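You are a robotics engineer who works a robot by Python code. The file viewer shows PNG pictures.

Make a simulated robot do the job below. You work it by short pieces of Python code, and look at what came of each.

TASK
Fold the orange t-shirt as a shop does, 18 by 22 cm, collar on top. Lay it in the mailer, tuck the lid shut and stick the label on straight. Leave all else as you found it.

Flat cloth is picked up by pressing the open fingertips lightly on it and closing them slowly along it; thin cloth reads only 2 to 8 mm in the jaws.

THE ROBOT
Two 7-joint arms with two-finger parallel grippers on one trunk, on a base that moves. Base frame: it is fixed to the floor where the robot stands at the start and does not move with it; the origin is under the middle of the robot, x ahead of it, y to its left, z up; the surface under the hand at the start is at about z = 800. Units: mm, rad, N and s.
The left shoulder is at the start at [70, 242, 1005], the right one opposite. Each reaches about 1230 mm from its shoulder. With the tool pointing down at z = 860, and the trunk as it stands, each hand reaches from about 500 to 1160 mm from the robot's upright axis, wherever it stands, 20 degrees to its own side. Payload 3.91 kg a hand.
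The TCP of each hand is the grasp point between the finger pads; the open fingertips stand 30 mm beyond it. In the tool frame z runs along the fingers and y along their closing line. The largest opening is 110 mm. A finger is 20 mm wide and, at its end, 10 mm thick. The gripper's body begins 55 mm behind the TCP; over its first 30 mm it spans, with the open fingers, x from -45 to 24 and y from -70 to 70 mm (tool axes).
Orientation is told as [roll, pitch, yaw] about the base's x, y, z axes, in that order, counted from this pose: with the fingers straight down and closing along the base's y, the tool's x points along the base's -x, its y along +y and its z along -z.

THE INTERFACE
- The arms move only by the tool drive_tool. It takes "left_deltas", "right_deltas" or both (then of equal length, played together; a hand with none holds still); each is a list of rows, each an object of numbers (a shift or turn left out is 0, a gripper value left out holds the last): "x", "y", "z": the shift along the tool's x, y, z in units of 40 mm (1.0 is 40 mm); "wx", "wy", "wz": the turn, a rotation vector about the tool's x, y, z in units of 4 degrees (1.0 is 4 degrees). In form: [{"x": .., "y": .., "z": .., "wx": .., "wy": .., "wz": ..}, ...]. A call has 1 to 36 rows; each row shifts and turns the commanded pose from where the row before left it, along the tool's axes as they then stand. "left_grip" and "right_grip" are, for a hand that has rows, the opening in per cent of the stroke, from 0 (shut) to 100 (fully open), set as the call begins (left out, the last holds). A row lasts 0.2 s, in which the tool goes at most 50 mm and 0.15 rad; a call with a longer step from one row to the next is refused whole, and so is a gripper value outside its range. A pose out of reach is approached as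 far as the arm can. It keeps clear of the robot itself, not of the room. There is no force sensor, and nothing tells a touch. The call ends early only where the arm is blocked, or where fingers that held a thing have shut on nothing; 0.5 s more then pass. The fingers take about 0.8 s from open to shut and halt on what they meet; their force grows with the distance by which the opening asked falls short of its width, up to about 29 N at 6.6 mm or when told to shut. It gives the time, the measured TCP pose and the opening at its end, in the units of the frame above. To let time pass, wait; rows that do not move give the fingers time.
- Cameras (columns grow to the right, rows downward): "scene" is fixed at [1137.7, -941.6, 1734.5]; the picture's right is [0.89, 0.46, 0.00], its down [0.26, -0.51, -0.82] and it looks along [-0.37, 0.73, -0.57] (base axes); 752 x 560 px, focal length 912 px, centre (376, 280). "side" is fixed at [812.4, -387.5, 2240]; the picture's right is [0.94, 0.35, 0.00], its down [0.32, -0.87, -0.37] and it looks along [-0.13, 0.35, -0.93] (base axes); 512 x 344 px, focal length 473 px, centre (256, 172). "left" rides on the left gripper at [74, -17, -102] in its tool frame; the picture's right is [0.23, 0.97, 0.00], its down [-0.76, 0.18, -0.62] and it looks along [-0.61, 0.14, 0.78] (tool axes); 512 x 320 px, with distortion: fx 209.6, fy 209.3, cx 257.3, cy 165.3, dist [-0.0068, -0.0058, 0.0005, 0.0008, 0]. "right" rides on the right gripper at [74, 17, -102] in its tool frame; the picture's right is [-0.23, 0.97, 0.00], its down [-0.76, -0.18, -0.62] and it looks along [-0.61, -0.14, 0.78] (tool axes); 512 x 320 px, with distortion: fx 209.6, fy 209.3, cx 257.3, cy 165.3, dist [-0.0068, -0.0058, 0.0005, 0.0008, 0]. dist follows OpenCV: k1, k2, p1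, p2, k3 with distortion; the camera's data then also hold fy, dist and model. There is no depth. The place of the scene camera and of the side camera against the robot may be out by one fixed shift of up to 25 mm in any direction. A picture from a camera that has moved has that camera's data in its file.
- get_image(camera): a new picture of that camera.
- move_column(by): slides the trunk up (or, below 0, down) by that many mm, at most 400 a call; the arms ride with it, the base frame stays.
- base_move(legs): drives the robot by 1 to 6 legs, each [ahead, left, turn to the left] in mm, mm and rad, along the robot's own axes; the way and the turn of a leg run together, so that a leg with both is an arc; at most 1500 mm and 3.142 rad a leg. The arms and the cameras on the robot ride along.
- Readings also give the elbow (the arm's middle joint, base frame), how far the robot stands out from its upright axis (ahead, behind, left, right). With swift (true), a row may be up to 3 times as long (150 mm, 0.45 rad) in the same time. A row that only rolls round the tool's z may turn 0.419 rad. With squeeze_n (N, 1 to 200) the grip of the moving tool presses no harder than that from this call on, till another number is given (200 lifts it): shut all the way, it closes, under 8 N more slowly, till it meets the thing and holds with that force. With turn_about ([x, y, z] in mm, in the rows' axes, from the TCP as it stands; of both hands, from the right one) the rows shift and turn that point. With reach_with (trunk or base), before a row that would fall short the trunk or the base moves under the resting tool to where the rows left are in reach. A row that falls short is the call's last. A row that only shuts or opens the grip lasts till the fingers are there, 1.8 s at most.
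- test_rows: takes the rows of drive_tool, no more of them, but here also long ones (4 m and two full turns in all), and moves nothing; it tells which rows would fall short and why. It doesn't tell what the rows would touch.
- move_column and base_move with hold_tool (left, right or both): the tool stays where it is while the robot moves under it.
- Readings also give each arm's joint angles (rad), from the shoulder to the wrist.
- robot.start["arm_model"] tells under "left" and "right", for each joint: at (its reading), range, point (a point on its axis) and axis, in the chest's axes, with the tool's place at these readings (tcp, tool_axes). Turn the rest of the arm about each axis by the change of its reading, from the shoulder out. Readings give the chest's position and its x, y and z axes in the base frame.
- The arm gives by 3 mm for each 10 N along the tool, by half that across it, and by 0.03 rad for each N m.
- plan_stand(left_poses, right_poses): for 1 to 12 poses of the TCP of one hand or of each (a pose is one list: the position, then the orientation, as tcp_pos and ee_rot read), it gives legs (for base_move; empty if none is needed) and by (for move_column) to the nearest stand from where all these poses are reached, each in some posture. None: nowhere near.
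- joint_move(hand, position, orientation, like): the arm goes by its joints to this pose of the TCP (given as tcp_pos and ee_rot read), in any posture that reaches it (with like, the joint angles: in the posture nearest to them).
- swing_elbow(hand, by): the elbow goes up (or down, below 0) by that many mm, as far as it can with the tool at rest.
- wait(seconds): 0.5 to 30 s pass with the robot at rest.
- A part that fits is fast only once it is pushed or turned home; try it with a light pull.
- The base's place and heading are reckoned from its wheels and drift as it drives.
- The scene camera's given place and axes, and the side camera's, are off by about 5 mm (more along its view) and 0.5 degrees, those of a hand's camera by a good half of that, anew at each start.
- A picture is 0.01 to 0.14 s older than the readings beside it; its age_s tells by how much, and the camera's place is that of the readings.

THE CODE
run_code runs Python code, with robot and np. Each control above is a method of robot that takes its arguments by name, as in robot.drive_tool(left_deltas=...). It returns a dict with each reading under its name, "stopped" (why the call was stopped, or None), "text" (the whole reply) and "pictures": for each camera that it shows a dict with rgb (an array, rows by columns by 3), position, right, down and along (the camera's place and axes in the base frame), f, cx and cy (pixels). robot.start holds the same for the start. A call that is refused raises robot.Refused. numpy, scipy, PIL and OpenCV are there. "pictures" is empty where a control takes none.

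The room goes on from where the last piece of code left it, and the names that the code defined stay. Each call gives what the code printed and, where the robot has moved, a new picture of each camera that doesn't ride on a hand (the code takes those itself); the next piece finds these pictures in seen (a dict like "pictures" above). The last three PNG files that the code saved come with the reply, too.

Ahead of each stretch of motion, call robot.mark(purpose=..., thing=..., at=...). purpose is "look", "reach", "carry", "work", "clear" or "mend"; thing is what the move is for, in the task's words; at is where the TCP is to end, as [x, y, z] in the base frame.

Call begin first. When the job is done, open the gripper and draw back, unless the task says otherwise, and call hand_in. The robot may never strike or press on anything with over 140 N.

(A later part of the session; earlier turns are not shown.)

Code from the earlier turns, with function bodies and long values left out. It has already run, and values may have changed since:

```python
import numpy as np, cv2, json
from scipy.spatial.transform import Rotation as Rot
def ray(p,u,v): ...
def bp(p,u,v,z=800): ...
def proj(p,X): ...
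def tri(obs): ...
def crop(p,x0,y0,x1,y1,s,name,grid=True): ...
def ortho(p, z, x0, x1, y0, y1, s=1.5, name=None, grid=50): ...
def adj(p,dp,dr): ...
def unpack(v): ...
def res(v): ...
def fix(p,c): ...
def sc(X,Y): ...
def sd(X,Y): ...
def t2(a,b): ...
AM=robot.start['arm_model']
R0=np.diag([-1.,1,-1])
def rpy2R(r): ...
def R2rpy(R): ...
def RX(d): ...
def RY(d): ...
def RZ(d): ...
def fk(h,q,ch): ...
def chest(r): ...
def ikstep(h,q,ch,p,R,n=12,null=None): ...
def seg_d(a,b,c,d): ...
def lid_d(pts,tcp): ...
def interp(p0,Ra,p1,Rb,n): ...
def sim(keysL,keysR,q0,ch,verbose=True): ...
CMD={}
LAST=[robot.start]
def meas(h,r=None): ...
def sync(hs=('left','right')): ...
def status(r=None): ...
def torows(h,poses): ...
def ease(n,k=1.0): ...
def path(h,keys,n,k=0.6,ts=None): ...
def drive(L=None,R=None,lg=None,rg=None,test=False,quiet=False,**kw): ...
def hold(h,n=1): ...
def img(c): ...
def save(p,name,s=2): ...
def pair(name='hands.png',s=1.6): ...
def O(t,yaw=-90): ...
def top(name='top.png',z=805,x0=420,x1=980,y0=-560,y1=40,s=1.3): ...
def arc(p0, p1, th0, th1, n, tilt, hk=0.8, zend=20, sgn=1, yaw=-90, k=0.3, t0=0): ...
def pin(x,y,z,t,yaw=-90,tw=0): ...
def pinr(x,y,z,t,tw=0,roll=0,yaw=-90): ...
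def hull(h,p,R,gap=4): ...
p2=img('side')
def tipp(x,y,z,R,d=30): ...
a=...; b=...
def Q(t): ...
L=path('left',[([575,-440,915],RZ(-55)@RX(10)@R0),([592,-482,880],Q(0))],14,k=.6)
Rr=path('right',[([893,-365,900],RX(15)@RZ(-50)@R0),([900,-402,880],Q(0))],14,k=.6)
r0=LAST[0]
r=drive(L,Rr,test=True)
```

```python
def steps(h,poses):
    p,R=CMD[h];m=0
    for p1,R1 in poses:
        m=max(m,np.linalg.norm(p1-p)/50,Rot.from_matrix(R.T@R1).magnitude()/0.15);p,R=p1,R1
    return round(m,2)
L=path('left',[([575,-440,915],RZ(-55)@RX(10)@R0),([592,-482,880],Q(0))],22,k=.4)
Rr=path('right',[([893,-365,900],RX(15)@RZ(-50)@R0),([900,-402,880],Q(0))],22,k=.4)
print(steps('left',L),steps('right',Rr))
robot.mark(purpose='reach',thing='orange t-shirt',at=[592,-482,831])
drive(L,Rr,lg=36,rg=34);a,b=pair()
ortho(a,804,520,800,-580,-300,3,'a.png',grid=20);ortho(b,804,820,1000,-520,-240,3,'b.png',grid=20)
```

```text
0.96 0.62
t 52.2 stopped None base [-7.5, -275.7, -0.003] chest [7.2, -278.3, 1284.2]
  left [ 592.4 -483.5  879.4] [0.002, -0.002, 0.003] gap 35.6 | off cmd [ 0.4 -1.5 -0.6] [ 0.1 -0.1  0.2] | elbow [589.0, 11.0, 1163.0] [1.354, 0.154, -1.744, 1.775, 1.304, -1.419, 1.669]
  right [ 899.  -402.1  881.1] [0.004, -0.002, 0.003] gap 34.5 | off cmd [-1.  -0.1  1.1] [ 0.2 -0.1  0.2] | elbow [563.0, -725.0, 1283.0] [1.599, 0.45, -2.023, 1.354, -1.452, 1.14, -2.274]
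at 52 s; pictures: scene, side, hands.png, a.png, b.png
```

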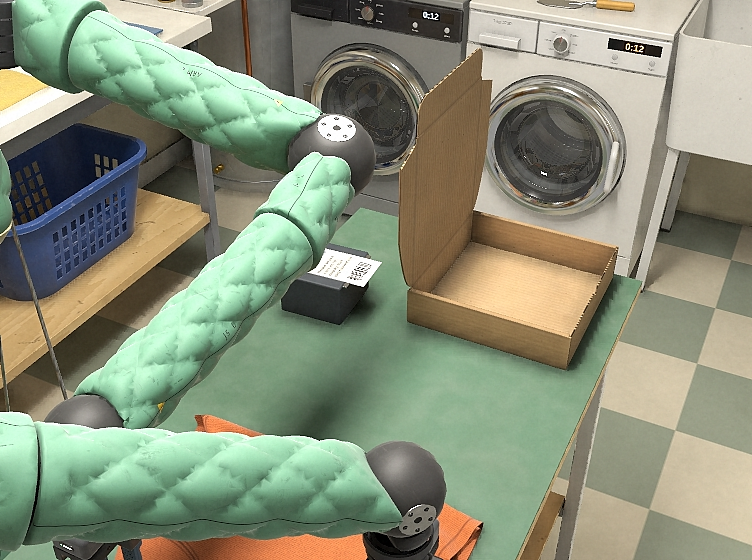

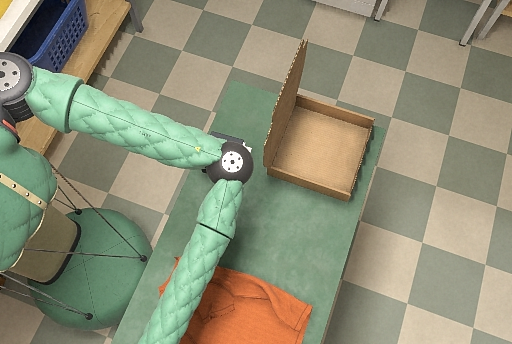

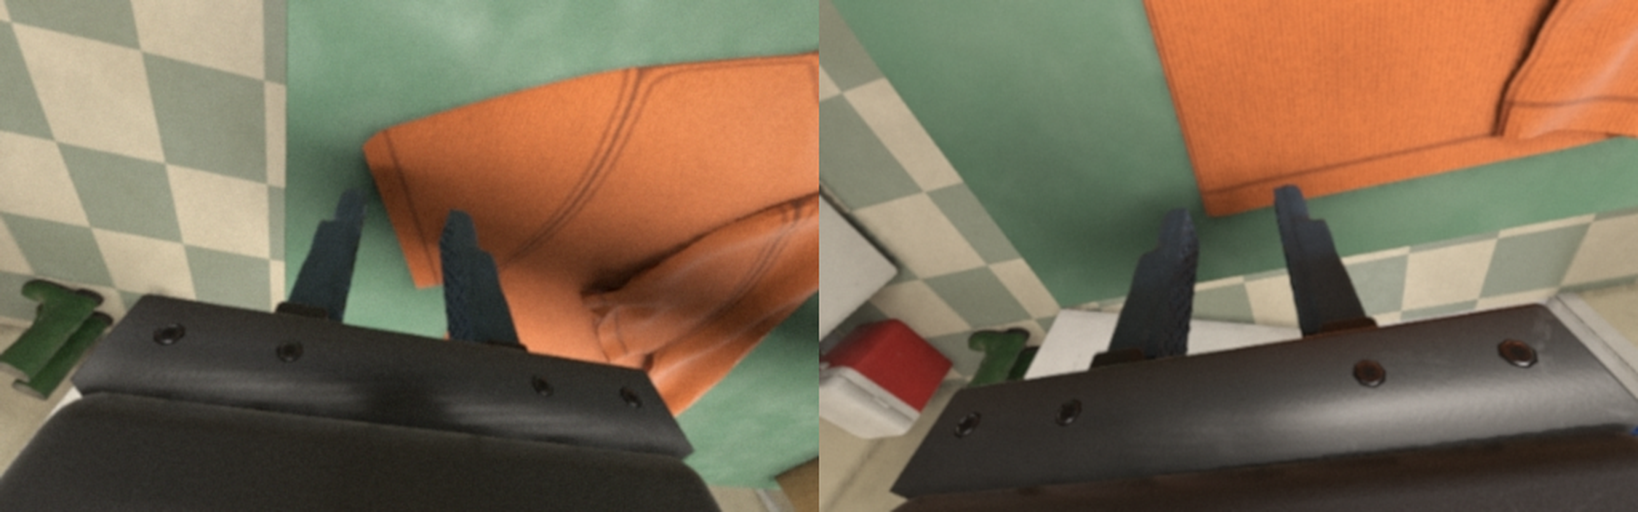

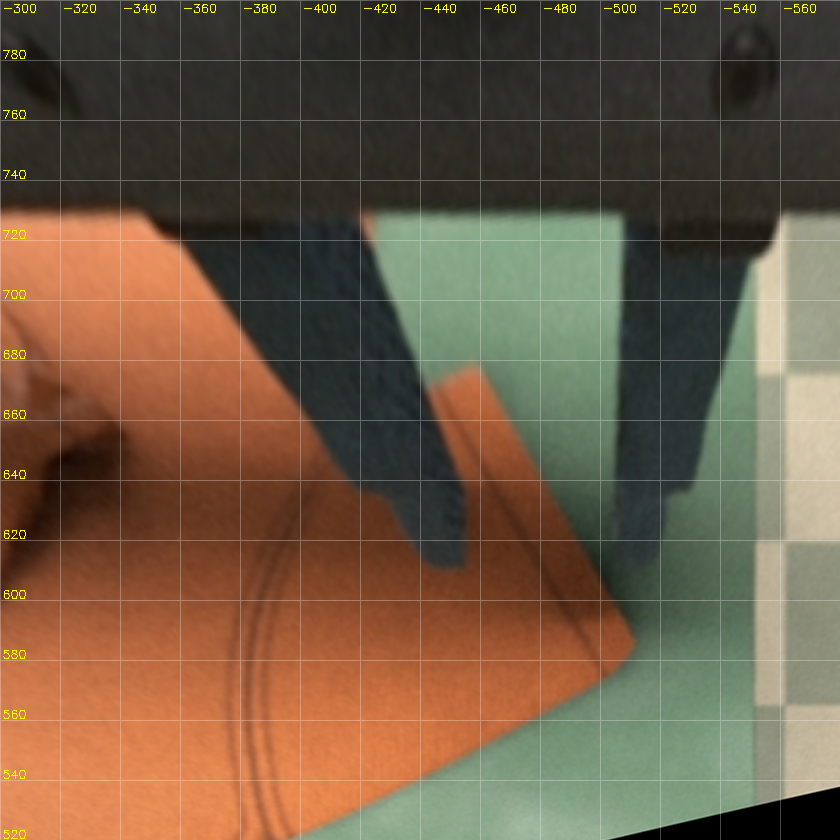

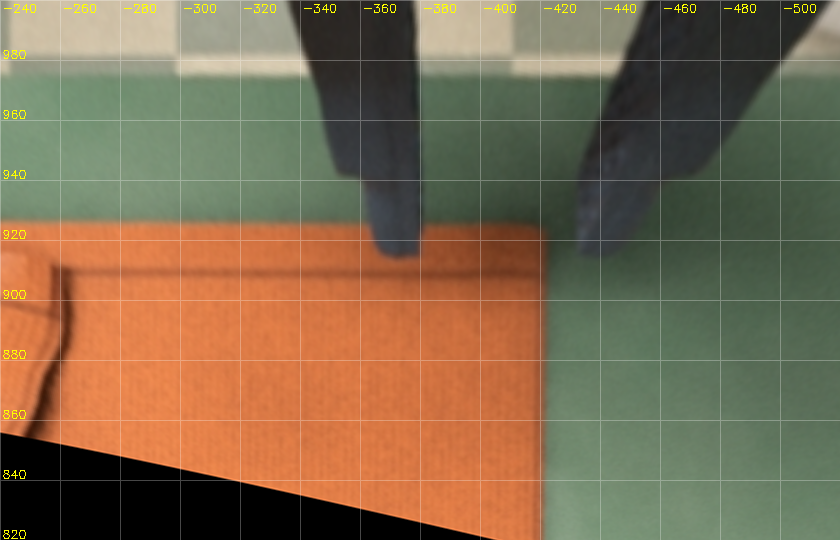

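```python
def arc2(p0,p1,zend,h,tilt,n,k=.3):
    p0=np.array(p0,float);p1=np.array(p1,float);out=[]
    for f in ease(n,k):
        th=f*np.pi;w=0.5*(1-np.cos(th))*0.7+0.3*f
        xy=p0+(p1-p0)*w;z=801+(zend-801)*f+h*np.sin(th)
        out.append(tipp(*xy,z,Q(-tilt*min(1,f/0.85))))
    return out
fL=arc2((590,-464),(592,-238),834,70,50,20);fR=arc2((905,-381),(906,-320),825,22,50,20)
r0=LAST[0];_=sim([([590,-480,831],Q(0))]+fL[1::2],[([905,-396,831],Q(0))]+fR[1::2],{h:r0[h+'_joint angles'] for h in('left','right')},chest(r0))
```

```text
arms 197 lid 119
    left [ 590. -480.  831.] err 0 elbow [ 588.    8. 1132.] [ 1.3   0.15 -1.78  1.72  1.26 -1.37  1.64]
    right [ 905. -396.  831.] err 0 elbow [ 577. -702. 1243.] [ 1.52  0.4  -2.03  1.25 -1.46  1.1  -2.31]
arms 200 lid 92
    left [ 590. -454.  851.] err 0 elbow [ 583.   52. 1137.] [ 1.31  0.23 -1.76  1.81  1.25 -1.32  1.63]
    right [ 905. -377.  838.] err 0 elbow [ 586. -675. 1252.] [ 1.55  0.35 -2.06  1.24 -1.48  1.15 -2.26]
arms 202 lid 85
    left [ 590. -436.  872.] err 0 elbow [ 576.   91. 1140.] [ 1.3   0.31 -1.72  1.87  1.25 -1.26  1.61]
    right [ 905. -370.  846.] err 0 elbow [ 593. -653. 1263.] [ 1.57  0.3  -2.09  1.23 -1.5   1.22 -2.22]
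arms 205 lid 86
    left [ 590. -409.  892.] err 0 elbow [ 562.  139. 1140.] [ 1.29  0.4  -1.68  1.95  1.24 -1.18  1.58]
    right [ 905. -360.  853.] err 0 elbow [ 599. -626. 1272.] [ 1.59  0.25 -2.13  1.2  -1.52  1.29 -2.18]
arms 213 lid 97
    left [ 591. -375.  907.] err 0 elbow [ 538.  193. 1137.] [ 1.27  0.51 -1.65  2.01  1.25 -1.09  1.53]
    right [ 905. -349.  859.] err 0 elbow [ 605. -594. 1277.] [ 1.6   0.19 -2.17  1.17 -1.54  1.36 -2.15]
arms 224 lid 110
    left [ 591. -336.  914.] err 0 elbow [ 506.  247. 1132.] [ 1.24  0.62 -1.62  2.06  1.28 -0.98  1.45]
    right [ 905. -336.  861.] err 0 elbow [ 608. -558. 1277.] [ 1.6   0.12 -2.21  1.13 -1.55  1.44 -2.14]
arms 238 lid 125
    left [ 591. -298.  911.] err 0 elbow [ 468.  296. 1125.] [ 1.19  0.73 -1.59  2.09  1.33 -0.86  1.33]
    right [ 906. -323.  861.] err 0 elbow [ 610. -522. 1271.] [ 1.59  0.05 -2.25  1.07 -1.57  1.52 -2.13]
arms 249 lid 135
    left [ 592. -264.  900.] err 0 elbow [ 430.  332. 1117.] [ 1.14  0.82 -1.57  2.09  1.42 -0.74  1.18]
    right [ 906. -312.  857.] err 0 elbow [ 608. -488. 1260.] [ 1.57 -0.01 -2.29  1.   -1.58  1.6  -2.13]
arms 257 lid 137
    left [ 592. -238.  884.] err 0 elbow [ 399.  356. 1107.] [ 1.07  0.88 -1.55  2.07  1.54 -0.63  0.99]
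    right [ 906. -304.  852.] err 0 elbow [ 605. -457. 1246.] [ 1.55 -0.07 -2.33  0.93 -1.6   1.66 -2.15]
arms 263 lid 134
    left [ 592. -223.  868.] err 0 elbow [ 385.  365. 1101.] [ 1.04  0.9  -1.55  2.06  1.6  -0.6   0.9 ]
    right [ 906. -299.  848.] err 0 elbow [ 603. -447. 1239.] [ 1.54 -0.09 -2.34  0.91 -1.6   1.68 -2.15]
arms 271 lid 133
    left [ 592. -215.  853.] err 0 elbow [ 379.  367. 1097.] [ 1.02  0.91 -1.55  2.04  1.61 -0.59  0.85]
    right [ 906. -297.  844.] err 0 elbow [ 602. -445. 1235.] [ 1.53 -0.09 -2.34  0.9  -1.6   1.68 -2.15]
at 52 s; pictures: none, as the robot has not moved
```

```python
drive(path('left',[([590,-478.5,831.5],Q(0))],6,k=1),path('right',[([906,-396,830],Q(0))],6,k=1))
robot.mark(purpose='work',thing='orange t-shirt',at=[590,-464,831])
drive(path('left',[([590,-464,831.5],Q(0))],10,k=0),path('right',[([906,-382,830],Q(0))],10,k=0),lg=0,rg=0,squeeze_n=7)
drive(hold('left',1),hold('right',1),lg=0,rg=0,squeeze_n=25)
a,b=pair()
```

```text
t 53.7 stopped None base [-7.5, -275.7, -0.003] chest [6.6, -278.0, 1283.9]
  left [ 590.3 -480.1  832.7] [0.002, -0.003, 0.003] gap 35.6 | off cmd [ 0.3 -1.6  1.2] [ 0.1 -0.2  0.2] | elbow [583.0, 10.0, 1138.0] [1.311, 0.15, -1.784, 1.744, 1.255, -1.377, 1.66]
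  right [ 905.1 -396.6  833. ] [0.004, -0.002, 0.002] gap 34.4 | off cmd [-0.9 -0.6  3. ] [ 0.2 -0.1  0.1] | elbow [568.0, -708.0, 1251.0] [1.536, 0.415, -2.025, 1.285, -1.471, 1.103, -2.292]
t 56.1 stopped None base [-7.5, -275.7, -0.003] chest [6.3, -277.9, 1283.7]
  left [ 590.3 -466.3  832.7] [0.0, 0.0, 0.002] gap 5.4 | off cmd [ 0.3 -2.3  1.2] [0.  0.  0.1] | elbow [582.0, 24.0, 1138.0] [1.309, 0.176, -1.782, 1.765, 1.253, -1.375, 1.653]
  right [ 905.1 -382.6  832.6] [0.007, -0.002, 0.002] gap 4.2 | off cmd [-0.9 -0.6  2.6] [ 0.4 -0.1  0.1] | elbow [572.0, -699.0, 1248.0] [1.532, 0.398, -2.019, 1.278, -1.471, 1.105, -2.281]
t 56.8 stopped None base [-7.5, -275.7, -0.003] chest [6.2, -277.9, 1283.7]
  left [ 590.3 -466.3  832.7] [0.002, 0.0, 0.002] gap 4.1 | off cmd [ 0.3 -2.3  1.2] [0.1 0.  0.1] | elbow [582.0, 24.0, 1138.0] [1.309, 0.176, -1.782, 1.765, 1.253, -1.377, 1.653]
  right [ 905.1 -382.5  832.6] [0.007, -0.002, 0.002] gap 4.2 | off cmd [-0.9 -0.5  2.6] [ 0.4 -0.1  0.1] | elbow [572.0, -699.0, 1248.0] [1.532, 0.398, -2.019, 1.278, -1.471, 1.105, -2.281]
at 57 s; pictures: scene, side, hands.png
```

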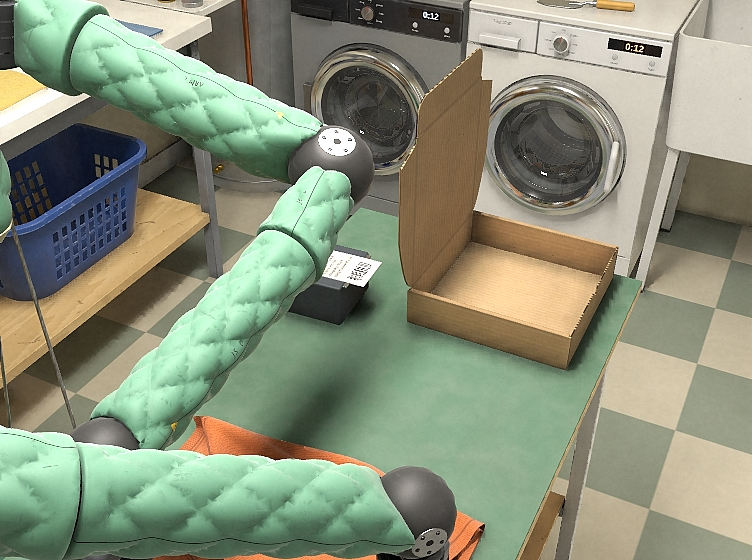

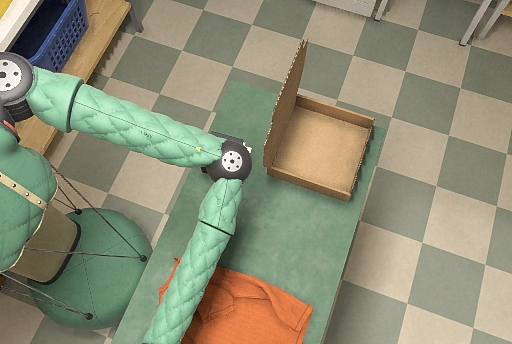

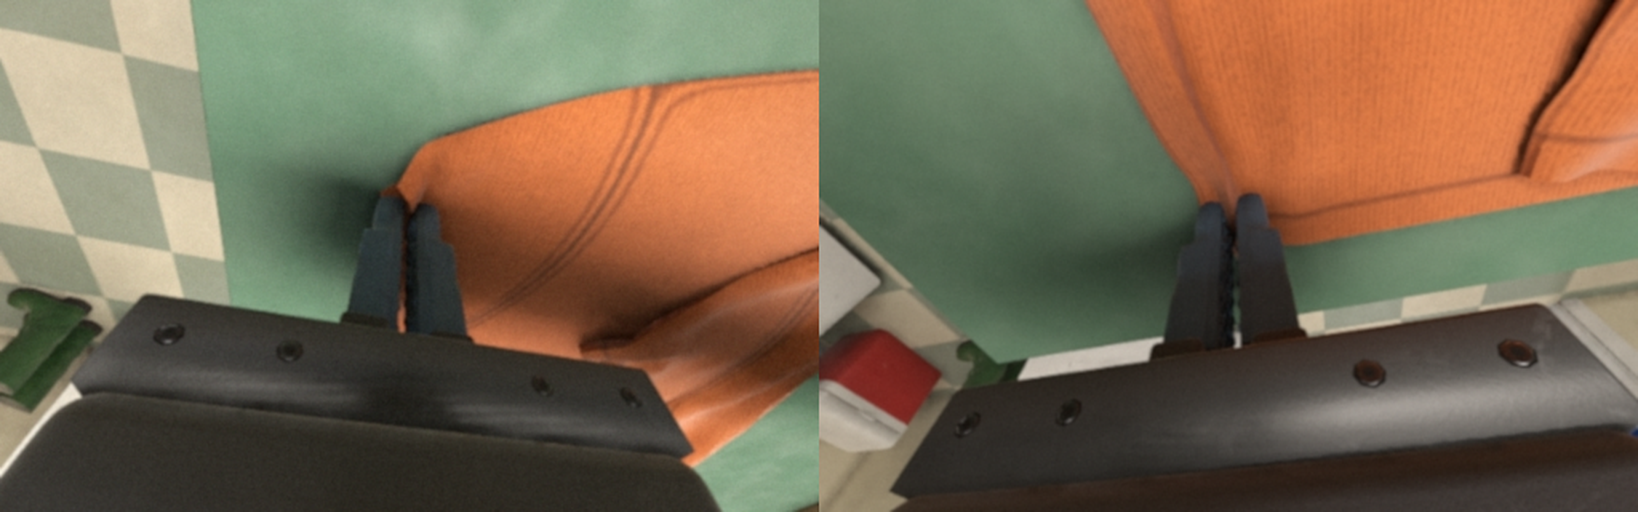

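```python
fL=arc2((590,-464),(591,-248),836,72,50,20);fR=arc2((906,-382),(906,-326),826,24,50,20)
print(steps('left',fL),steps('right',fR))
r=drive(fL,fR,test=True)
if 'every row' in r['text']:
    robot.mark(purpose='work',thing='orange t-shirt',at=fL[-1][0].tolist())
    drive(fL,fR);top();a,b=pair()
```

```text
0.39 0.39
every row is in reach
t 62.5 stopped None base [-7.5, -275.7, -0.003] chest [6.1, -272.0, 1284.1]
  left [ 591.1 -227.2  854.7] [-0.876, -0.004, 0.004] gap 3.9 | off cmd [ 0.1 -2.2 -0.6] [-0.2 -0.2  0.2] | elbow [381.0, 362.0, 1094.0] [1.026, 0.888, -1.55, 2.059, 1.545, -0.592, 0.93]
  right [ 905.1 -303.8  847.1] [-0.874, 0.0, 0.0] gap 4.0 | off cmd [-0.9 -0.8  1.8] [-0.1  0.   0. ] | elbow [600.0, -469.0, 1242.0] [1.536, -0.044, -2.278, 0.962, -1.663, 1.707, -2.126]
at 63 s; pictures: scene, side, top.png, hands.png
```

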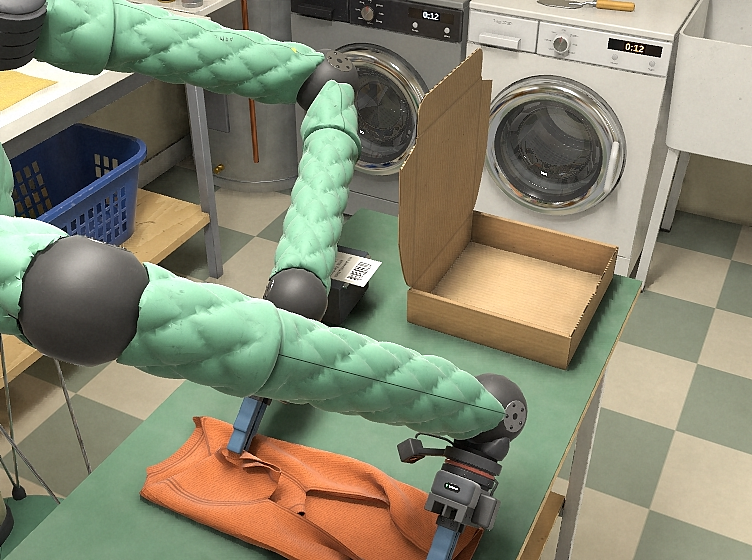

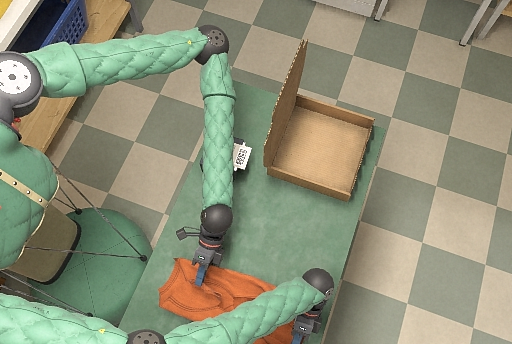

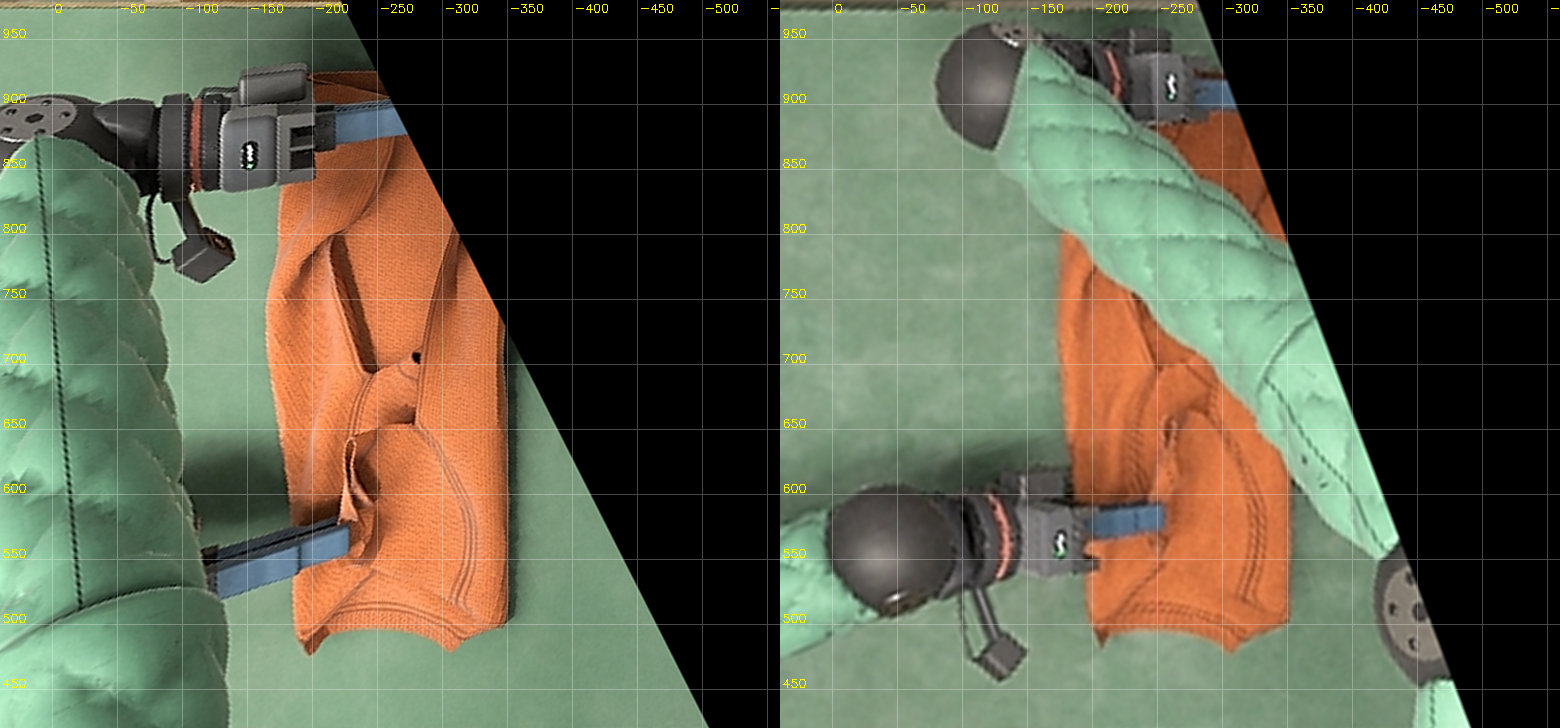

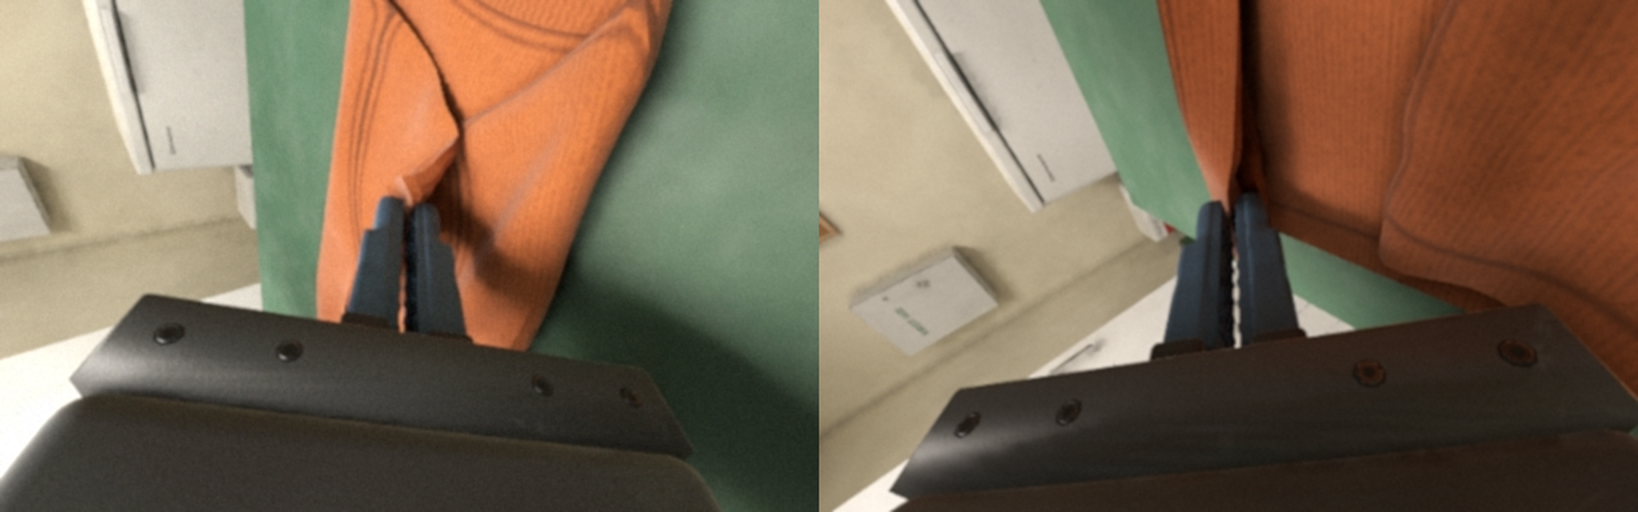

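```python
drive(path('left',[tipp(591,-247,832,Q(-52))],3),path('right',[tipp(906,-318,824,Q(-54))],3),quiet=True)
robot.mark(purpose='clear',thing='orange t-shirt',at=[591,-165,910])
L=path('left',[tipp(591,-222,846,Q(-52)),tipp(588,-185,885,Q(-40))],8,k=.5,ts=[1,2]);Rr=path('right',[tipp(906,-292,838,Q(-54)),tipp(902,-262,880,Q(-40))],8,k=.5,ts=[1,2])
drive(hold('left',1)+L,hold('right',1)+Rr,lg=20,rg=20,squeeze_n=200);top();a,b=pair()
```

```text
t 69.7 stopped None base [-7.6, -275.7, -0.003] chest [5.7, -271.5, 1283.4]
  left [ 587.7 -167.8  907.8] [-0.703, 0.002, 0.005] gap 19.5 | off cmd [-0.3 -2.1 -0.2] [-0.3  0.1  0.3] | elbow [365.0, 396.0, 1149.0] [1.147, 0.988, -1.557, 2.152, 1.515, -0.778, 1.04]
  right [ 900.3 -243.6  905.4] [-0.7, -0.003, 0.0] gap 20.0 | off cmd [-1.7 -0.9  2.4] [-0.1 -0.2 -0. ] | elbow [602.0, -472.0, 1280.0] [1.602, -0.033, -2.162, 1.026, -1.597, 1.677, -2.105]
at 70 s; pictures: scene, side, top.png, hands.png
```

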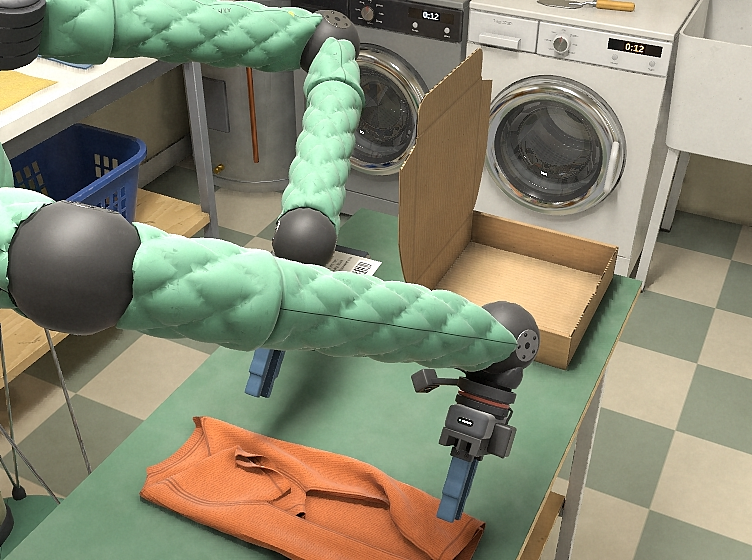

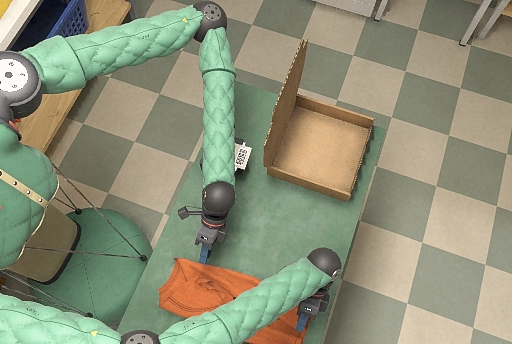

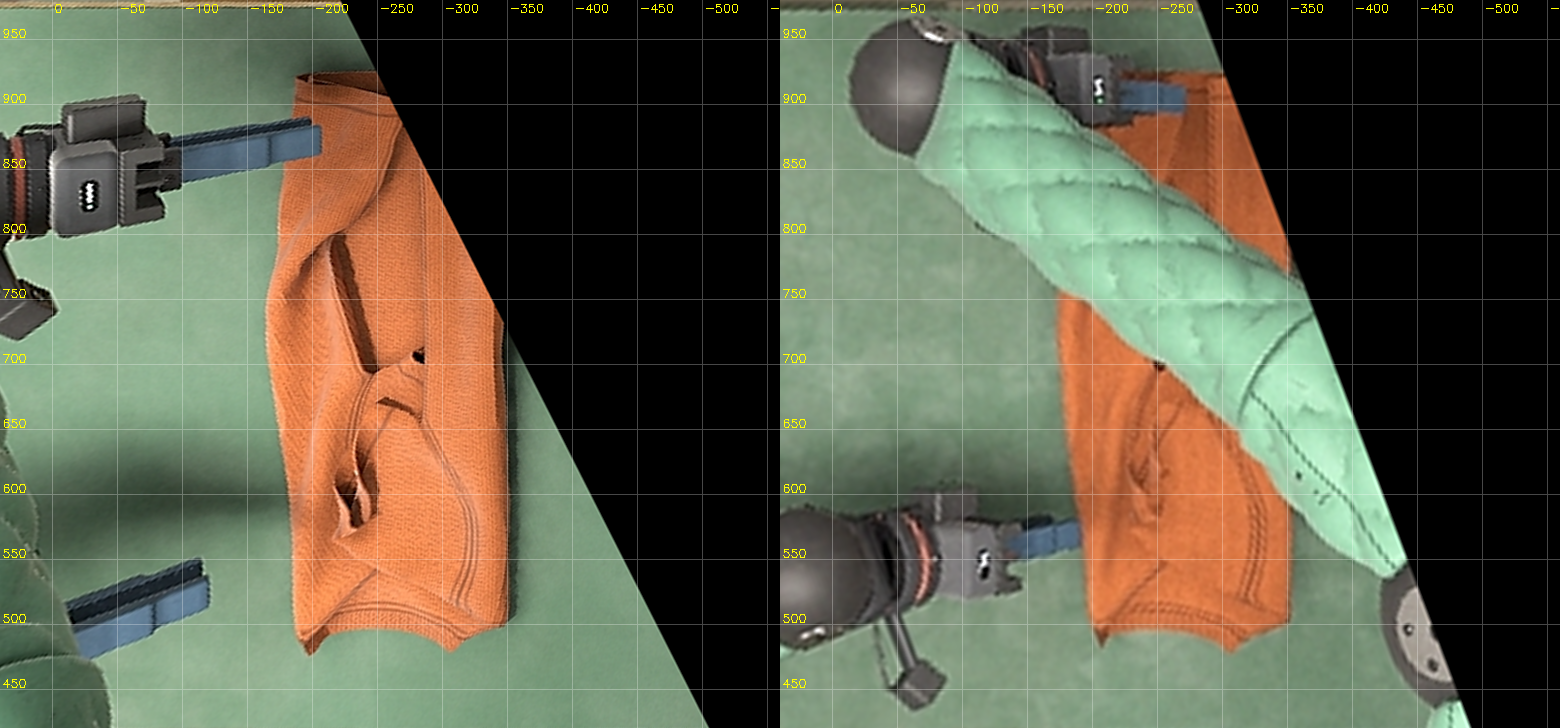

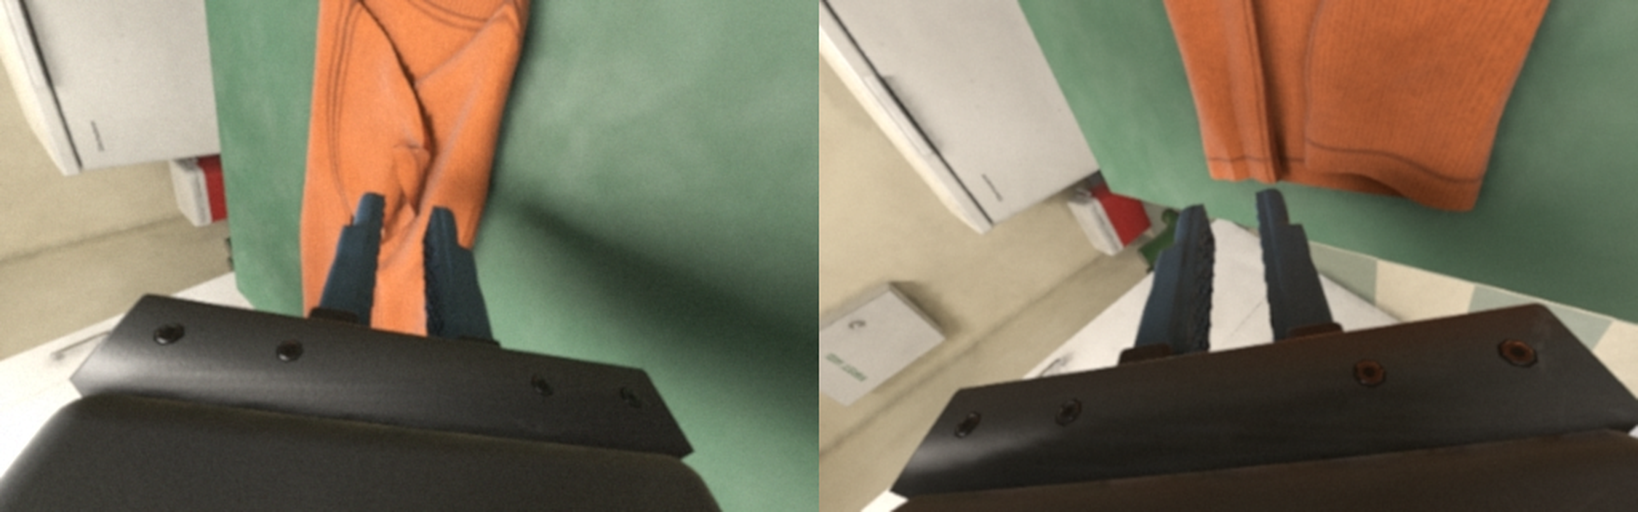

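```python
p=img('scene');crop(p,120,395,500,560,4,'a.png')
ortho(b,808,760,980,-420,-120,3,'b.png',grid=20)
ortho(a,808,460,860,-420,-120,2.5,'c.png',grid=20)
```

```text
at 70 s; pictures: a.png, b.png, c.png
```

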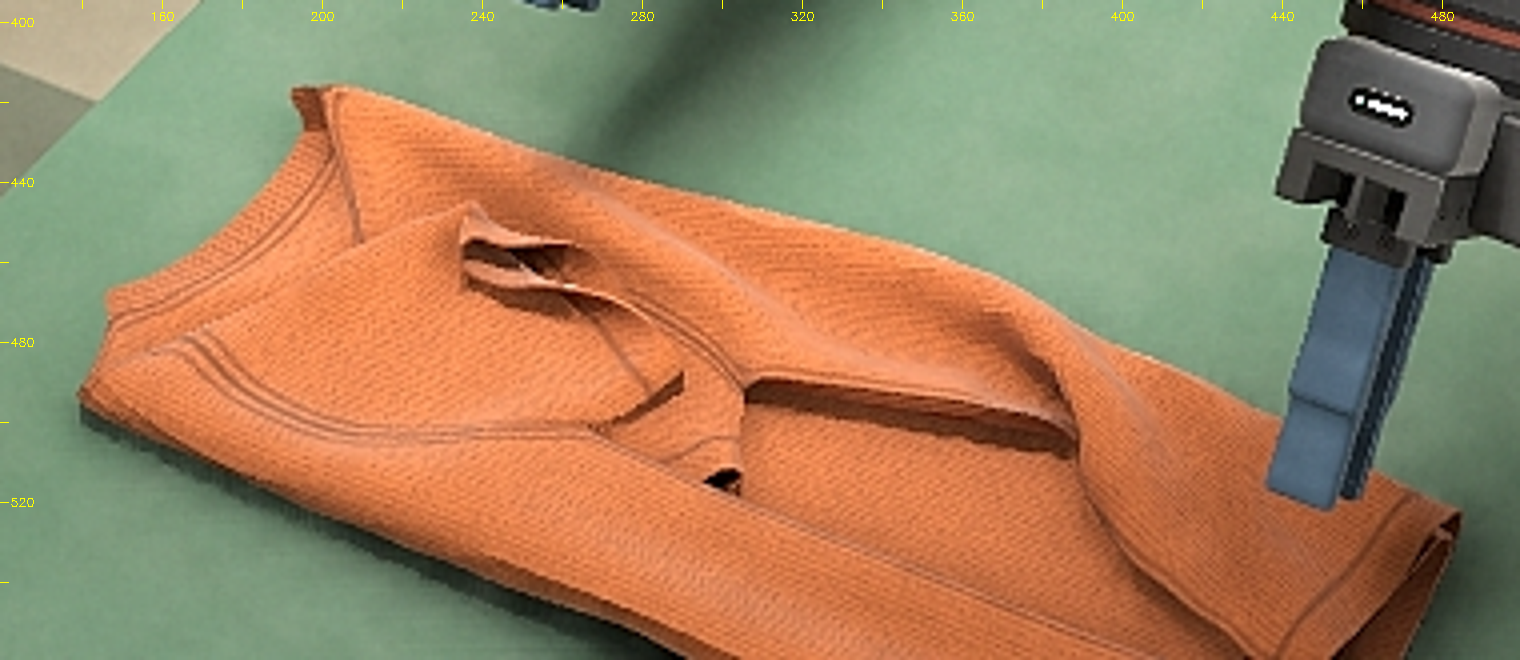

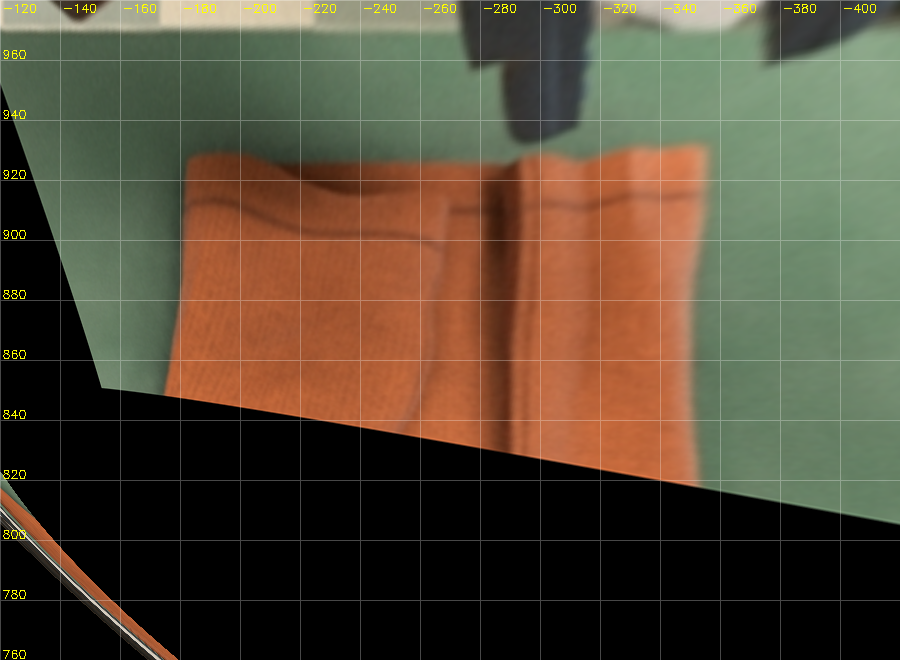

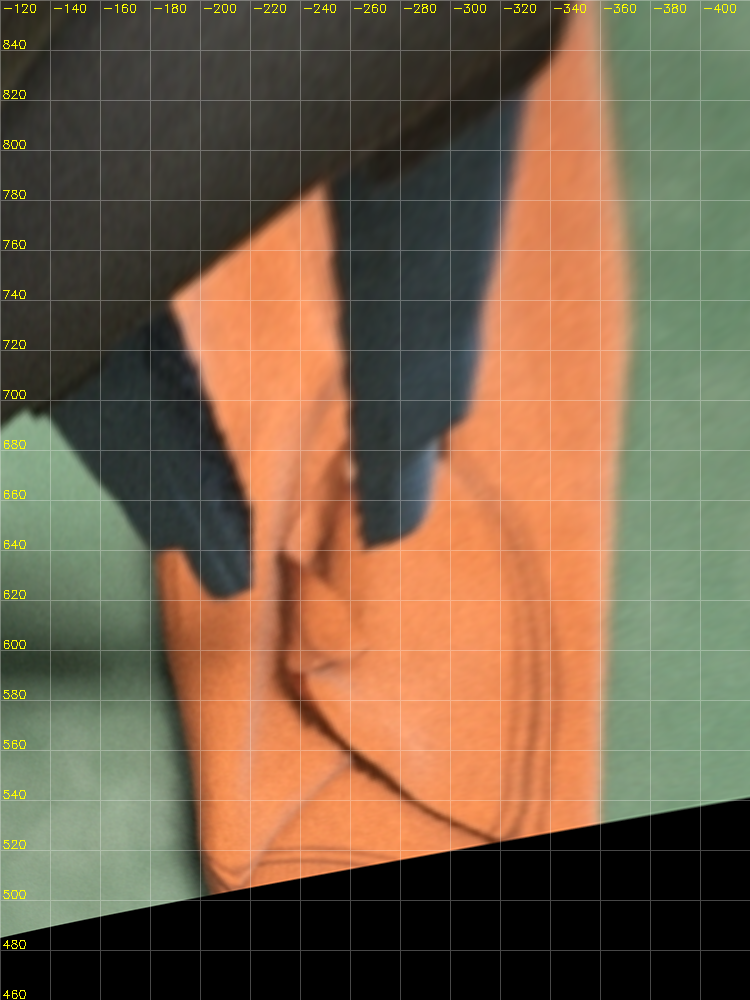

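```python
def W(p,t): return RY(-p)@RX(t)@RZ(-90)@R0
TL,TR=-8,16
gL=tipp(895,-202,850,W(0,TL));gR=tipp(895,-331,852,W(0,TR))
L=path('left',[([740,-175,925],RX(-22)@RZ(-45)@R0),gL],16,k=.5)
Rr=path('right',[([900,-330,915],RX(-5)@RZ(-40)@R0),gR],16,k=.5,ts=[1,2])
print(steps('left',L),steps('right',Rr))
def hd(pl,pr):
    from scipy.spatial import ConvexHull
    def cloud(h,p,R):
        s=-17 if h=='left' else 17
        def box(x0,x1,y0,y1,z0,z1): return np.array(np.meshgrid(np.linspace(x0,x1,5),np.linspace(y0,y1,5),np.linspace(z0,z1,5))).reshape(3,-1).T
        B=np.vstack([box(-24,24,-62,62,-110,-55),box(-47,-24,-24,24,-115,-58),box(56,94,s-20,s+20,-128,-92),box(-10,10,-30,30,-55,30),box(-32,32,-32,32,-225,-110)])
        return B@R.T+p
    A=cloud('left',*pl);B=cloud('right',*pr)
    return np.linalg.norm(A[:,None]-B[None],axis=2).min()
print([round(hd(x,y)) for x,y in zip(L,Rr)])
def arc3(x0,x1,y,t,z0,zend,h,pitch,n,k=.3):
    out=[]
    for f in ease(n,k):
        th=f*np.pi;w=0.5*(1-np.cos(th))*0.7+0.3*f
        out.append(tipp(x0+(x1-x0)*w,y,z0+(zend-z0)*f+h*np.sin(th),W(pitch*min(1,f/0.85),t)))
    return out
hL=arc3(879,535,-202,TL,805,838,125,52,24);hR=arc3(879,535,-331,TR,807,838,125,52,24)
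r0=LAST[0];_=sim(L[7::8]+hL[3::4],Rr[7::8]+hR[3::4],{h:r0[h+'_joint angles'] for h in('left','right')},chest(r0))
drive(L,Rr,test=True)
```

```text
0.86 0.98
[166, 158, 148, 138, 127, 117, 105, 93, 81, 72, 63, 57, 51, 48, 46, 45]
arms 223 lid 48
    left [ 738. -175.  925.] err 0 elbow [ 474.  315. 1178.] [ 1.32  0.76 -1.59  1.82  1.55 -1.1   0.24]
    right [ 900. -330.  915.] err 0 elbow [ 587. -664. 1277.] [ 1.58  0.34 -1.95  1.29 -1.5   1.28 -1.51]
arms 141 lid 35
    left [ 895. -198.  880.] err 0 elbow [ 557.  181. 1180.] [ 1.37  0.47 -1.66  1.32  1.53 -1.25 -0.71]
    right [ 895. -339.  881.] err 0 elbow [ 561. -727. 1227.] [ 1.48  0.47 -1.85  1.32 -1.37  1.03 -0.79]
arms 141 lid 44
    left [ 849. -198.  892.] err 0 elbow [ 538.  225. 1191.] [ 1.39  0.56 -1.7   1.55  1.36 -1.16 -0.54]
    right [ 849. -339.  893.] err 0 elbow [ 544. -767. 1252.] [ 1.53  0.55 -1.91  1.55 -1.57  0.89 -0.59]
arms 141 lid 52
    left [ 784. -198.  947.] err 0 elbow [ 513.  273. 1219.] [ 1.44  0.66 -1.71  1.84  1.13 -1.15 -0.31]
    right [ 784. -339.  948.] err 0 elbow [ 518. -813. 1293.] [ 1.62  0.65 -1.95  1.84 -1.88  0.85 -0.29]
arms 141 lid 87
    left [ 692. -198.  972.] err 0 elbow [ 487.  309. 1220.] [ 1.44  0.74 -1.74  2.14  0.82 -1.22 -0.05]
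    right [ 692. -339.  972.] err 0 elbow [ 489. -853. 1290.] [ 1.61  0.74 -1.95  2.13 -2.31  0.94  0.04]
arms 141 lid 139
    left [ 600. -198.  953.] err 0 elbow [ 470.  321. 1183.] [ 1.35  0.77 -1.8   2.35  0.42 -1.36  0.15]
    right [ 601. -339.  953.] err 0 elbow [ 473. -869. 1239.] [ 1.49  0.78 -1.97  2.35 -2.76  1.13  0.25]
arms 141 lid 187
    left [ 537. -198.  905.] err 0 elbow [ 457.  314. 1124.] [ 1.22  0.75 -1.92  2.42  0.03 -1.49  0.25]
    right [ 498. -356.  871.] err 104 elbow [ 459. -867. 1163.] [ 1.31  0.77 -2.02  2.43 -2.86  1.32  0.33]
arms 168 lid 200
    left [ 512. -198.  856.] err 0 elbow [ 447.  307. 1091.] [ 1.14  0.74 -1.97  2.39 -0.08 -1.5   0.29]
    right [ 470. -387.  824.] err 136 elbow [ 550. -756. 1261.] [ 1.58  0.5  -2.46  2.41 -2.86  1.39  0.77]
every row is in reach
at 70 s; pictures: scene, side
```

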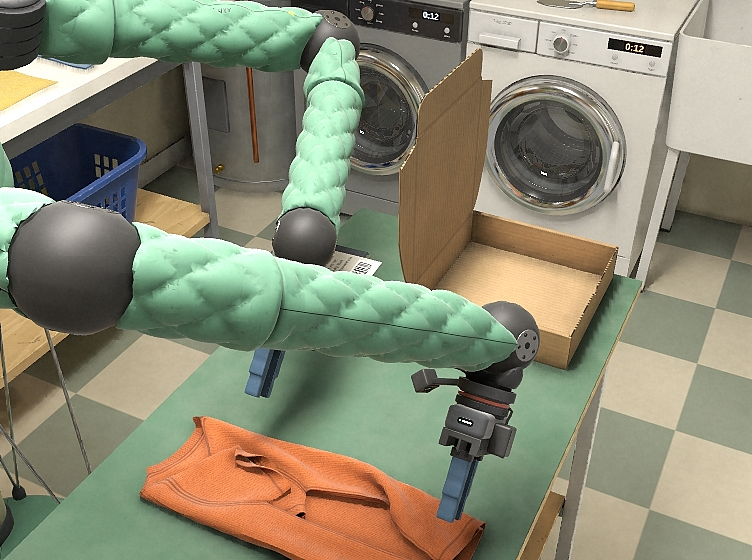

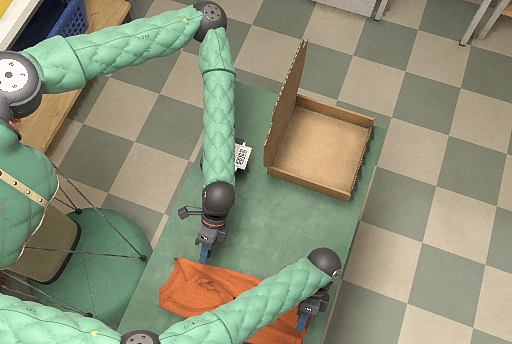

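```python
def swing(h,q,ch,dz):
    q=np.array(q,float);t0,Rt0,pts,_=fk(h,q,ch);z1=pts[3][2]+dz;rg=np.array(AM[h]['range'])
    for _ in range(200):
        t,Rt,pts,axs=fk(h,q,ch)
        if abs(pts[3][2]-z1)<4: break
        J=np.vstack([np.cross(axs,(t-pts)/1000).T,axs.T*.3]);n=np.linalg.svd(J)[2][-1]
        g=np.r_[np.cross(axs[:3],pts[3]-pts[:3])[:,2],np.zeros(4)]@n
        qn=q+n*np.sign(g)*np.sign(z1-pts[3][2])*0.015
        if (qn<rg[:,0]).any() or (qn>rg[:,1]).any() or abs(g)<5: break
        q,_=ikstep(h,qn,ch,t0,Rt0,3)
    return q
r0=LAST[0];chn=chest(r0);qn={h:np.array(r0[h+'_joint angles']) for h in('left','right')}
for dz,dzr in((220,0),(300,120)):
    print('=====',dz,dzr)
    qq={'left':swing('left',qn['left'],chn,dz),'right':swing('right',qn['right'],chn,dzr)}
    print(fk('left',qq['left'],chn)[2][3].round(),qq['left'].round(2),fk('right',qq['right'],chn)[2][3].round())
    _=sim(L[7::8]+hL[3::4],Rr[7::8]+hR[3::4],qq,chn)
```

```text
===== 220 0
[ 462.  335. 1362.] [ 1.84  0.78 -2.42  2.15  1.86 -0.27  0.92] [ 606. -467. 1280.]
arms 223 lid 89
    left [ 738. -175.  925.] err 0 elbow [ 517.  266. 1356.] [ 1.79  0.63 -2.22  1.82  1.89 -0.7   0.17]
    right [ 900. -330.  915.] err 0 elbow [ 587. -664. 1277.] [ 1.58  0.34 -1.95  1.29 -1.5   1.28 -1.51]
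arms 141 lid 89
    left [ 895. -198.  880.] err 0 elbow [ 581.  145. 1296.] [ 1.64  0.39 -2.12  1.32  1.88 -0.98 -0.76]
    right [ 895. -339.  881.] err 0 elbow [ 561. -727. 1227.] [ 1.48  0.47 -1.85  1.32 -1.37  1.03 -0.79]
arms 141 lid 104
    left [ 849. -198.  892.] err 0 elbow [ 568.  173. 1338.] [ 1.73  0.44 -2.21  1.55  1.67 -0.82 -0.51]
    right [ 849. -339.  893.] err 0 elbow [ 544. -767. 1252.] [ 1.53  0.55 -1.91  1.55 -1.57  0.89 -0.59]
arms 141 lid 122
    left [ 784. -198.  947.] err 0 elbow [ 543.  204. 1403.] [ 1.87  0.5  -2.28  1.84  1.32 -0.75 -0.13]
    right [ 784. -339.  948.] err 0 elbow [ 518. -813. 1293.] [ 1.62  0.65 -1.95  1.84 -1.88  0.85 -0.29]
arms 141 lid 159
    left [ 692. -198.  972.] err 0 elbow [ 521.  240. 1409.] [ 1.9   0.57 -2.28  2.14  0.86 -0.9   0.28]
    right [ 692. -339.  972.] err 0 elbow [ 489. -853. 1290.] [ 1.61  0.74 -1.95  2.13 -2.31  0.94  0.04]
arms 141 lid 175
    left [ 600. -198.  953.] err 0 elbow [ 527.  250. 1358.] [ 1.79  0.59 -2.28  2.35  0.44 -1.19  0.54]
    right [ 601. -339.  953.] err 0 elbow [ 473. -869. 1239.] [ 1.49  0.78 -1.97  2.35 -2.76  1.13  0.25]
arms 141 lid 142
    left [ 537. -198.  905.] err 0 elbow [ 546.  226. 1280.] [ 1.62  0.54 -2.36  2.42  0.11 -1.46  0.67]
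    right [ 498. -356.  871.] err 104 elbow [ 459. -867. 1163.] [ 1.31  0.77 -2.02  2.43 -2.86  1.32  0.33]
arms 168 lid 114
    left [ 512. -198.  856.] err 0 elbow [ 551.  212. 1233.] [ 1.53  0.51 -2.4   2.39  0.01 -1.51  0.71]
    right [ 470. -387.  824.] err 136 elbow [ 550. -756. 1261.] [ 1.58  0.5  -2.46  2.41 -2.86  1.39  0.77]
===== 300 120
[ 482.  296. 1412.] [ 1.95  0.68 -2.57  2.15  2.23 -0.14  0.61] [ 590. -392. 1351.]
arms 223 lid 107
    left [ 738. -175.  925.] err 0 elbow [ 527.  233. 1406.] [ 1.89  0.55 -2.38  1.82  2.05 -0.58  0.08]
    right [ 900. -330.  915.] err 0 elbow [ 593. -580. 1396.] [ 1.83  0.16 -2.44  1.29 -1.05  0.97 -1.61]
arms 141 lid 117
    left [ 895. -198.  880.] err 0 elbow [ 585.  127. 1324.] [ 1.7   0.35 -2.24  1.32  1.99 -0.91 -0.79]
    right [ 895. -339.  881.] err 0 elbow [ 586. -647. 1363.] [ 1.77  0.29 -2.41  1.32 -0.79  0.72 -1.01]
arms 141 lid 130
    left [ 849. -198.  892.] err 0 elbow [ 573.  145. 1375.] [ 1.81  0.38 -2.34  1.55  1.78 -0.72 -0.54]
    right [ 849. -339.  893.] err 0 elbow [ 573. -644. 1427.] [ 1.9   0.28 -2.55  1.55 -0.92  0.44 -0.84]
arms 136 lid 157
    left [ 784. -198.  947.] err 0 elbow [ 546.  155. 1461.] [ 1.99  0.39 -2.46  1.84  1.39 -0.59 -0.08]
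    right [ 784. -339.  948.] err 1 elbow [ 541. -674. 1491.] [ 2.04  0.34 -2.57  1.84 -1.68  0.34 -0.1 ]
arms 141 lid 203
    left [ 692. -198.  972.] err 0 elbow [ 526.  198. 1464.] [ 2.01  0.48 -2.42  2.14  0.84 -0.79  0.4 ]
    right [ 692. -339.  972.] err 0 elbow [ 516. -764. 1454.] [ 1.99  0.52 -2.41  2.13 -2.4   0.66  0.42]
arms 141 lid 197
    left [ 600. -198.  953.] err 0 elbow [ 537.  214. 1407.] [ 1.89  0.51 -2.4   2.35  0.43 -1.13  0.66]
    right [ 601. -339.  953.] err 0 elbow [ 519. -796. 1381.] [ 1.83  0.6  -2.35  2.35 -2.82  1.01  0.62]
arms 142 lid 151
    left [ 537. -198.  905.] err 0 elbow [ 563.  187. 1323.] [ 1.71  0.46 -2.46  2.42  0.13 -1.45  0.79]
    right [ 503. -366.  873.] err 104 elbow [ 510. -823. 1245.] [ 1.53  0.66 -2.26  2.43 -2.86  1.32  0.56]
arms 165 lid 117
    left [ 512. -198.  856.] err 0 elbow [ 571.  171. 1272.] [ 1.61  0.42 -2.49  2.39  0.04 -1.51  0.83]
    right [ 493. -361.  847.] err 98 elbow [ 586. -663. 1329.] [ 1.72  0.31 -2.57  2.4  -2.86  1.4   1.02]
at 70 s; pictures: none, as the robot has not moved
```

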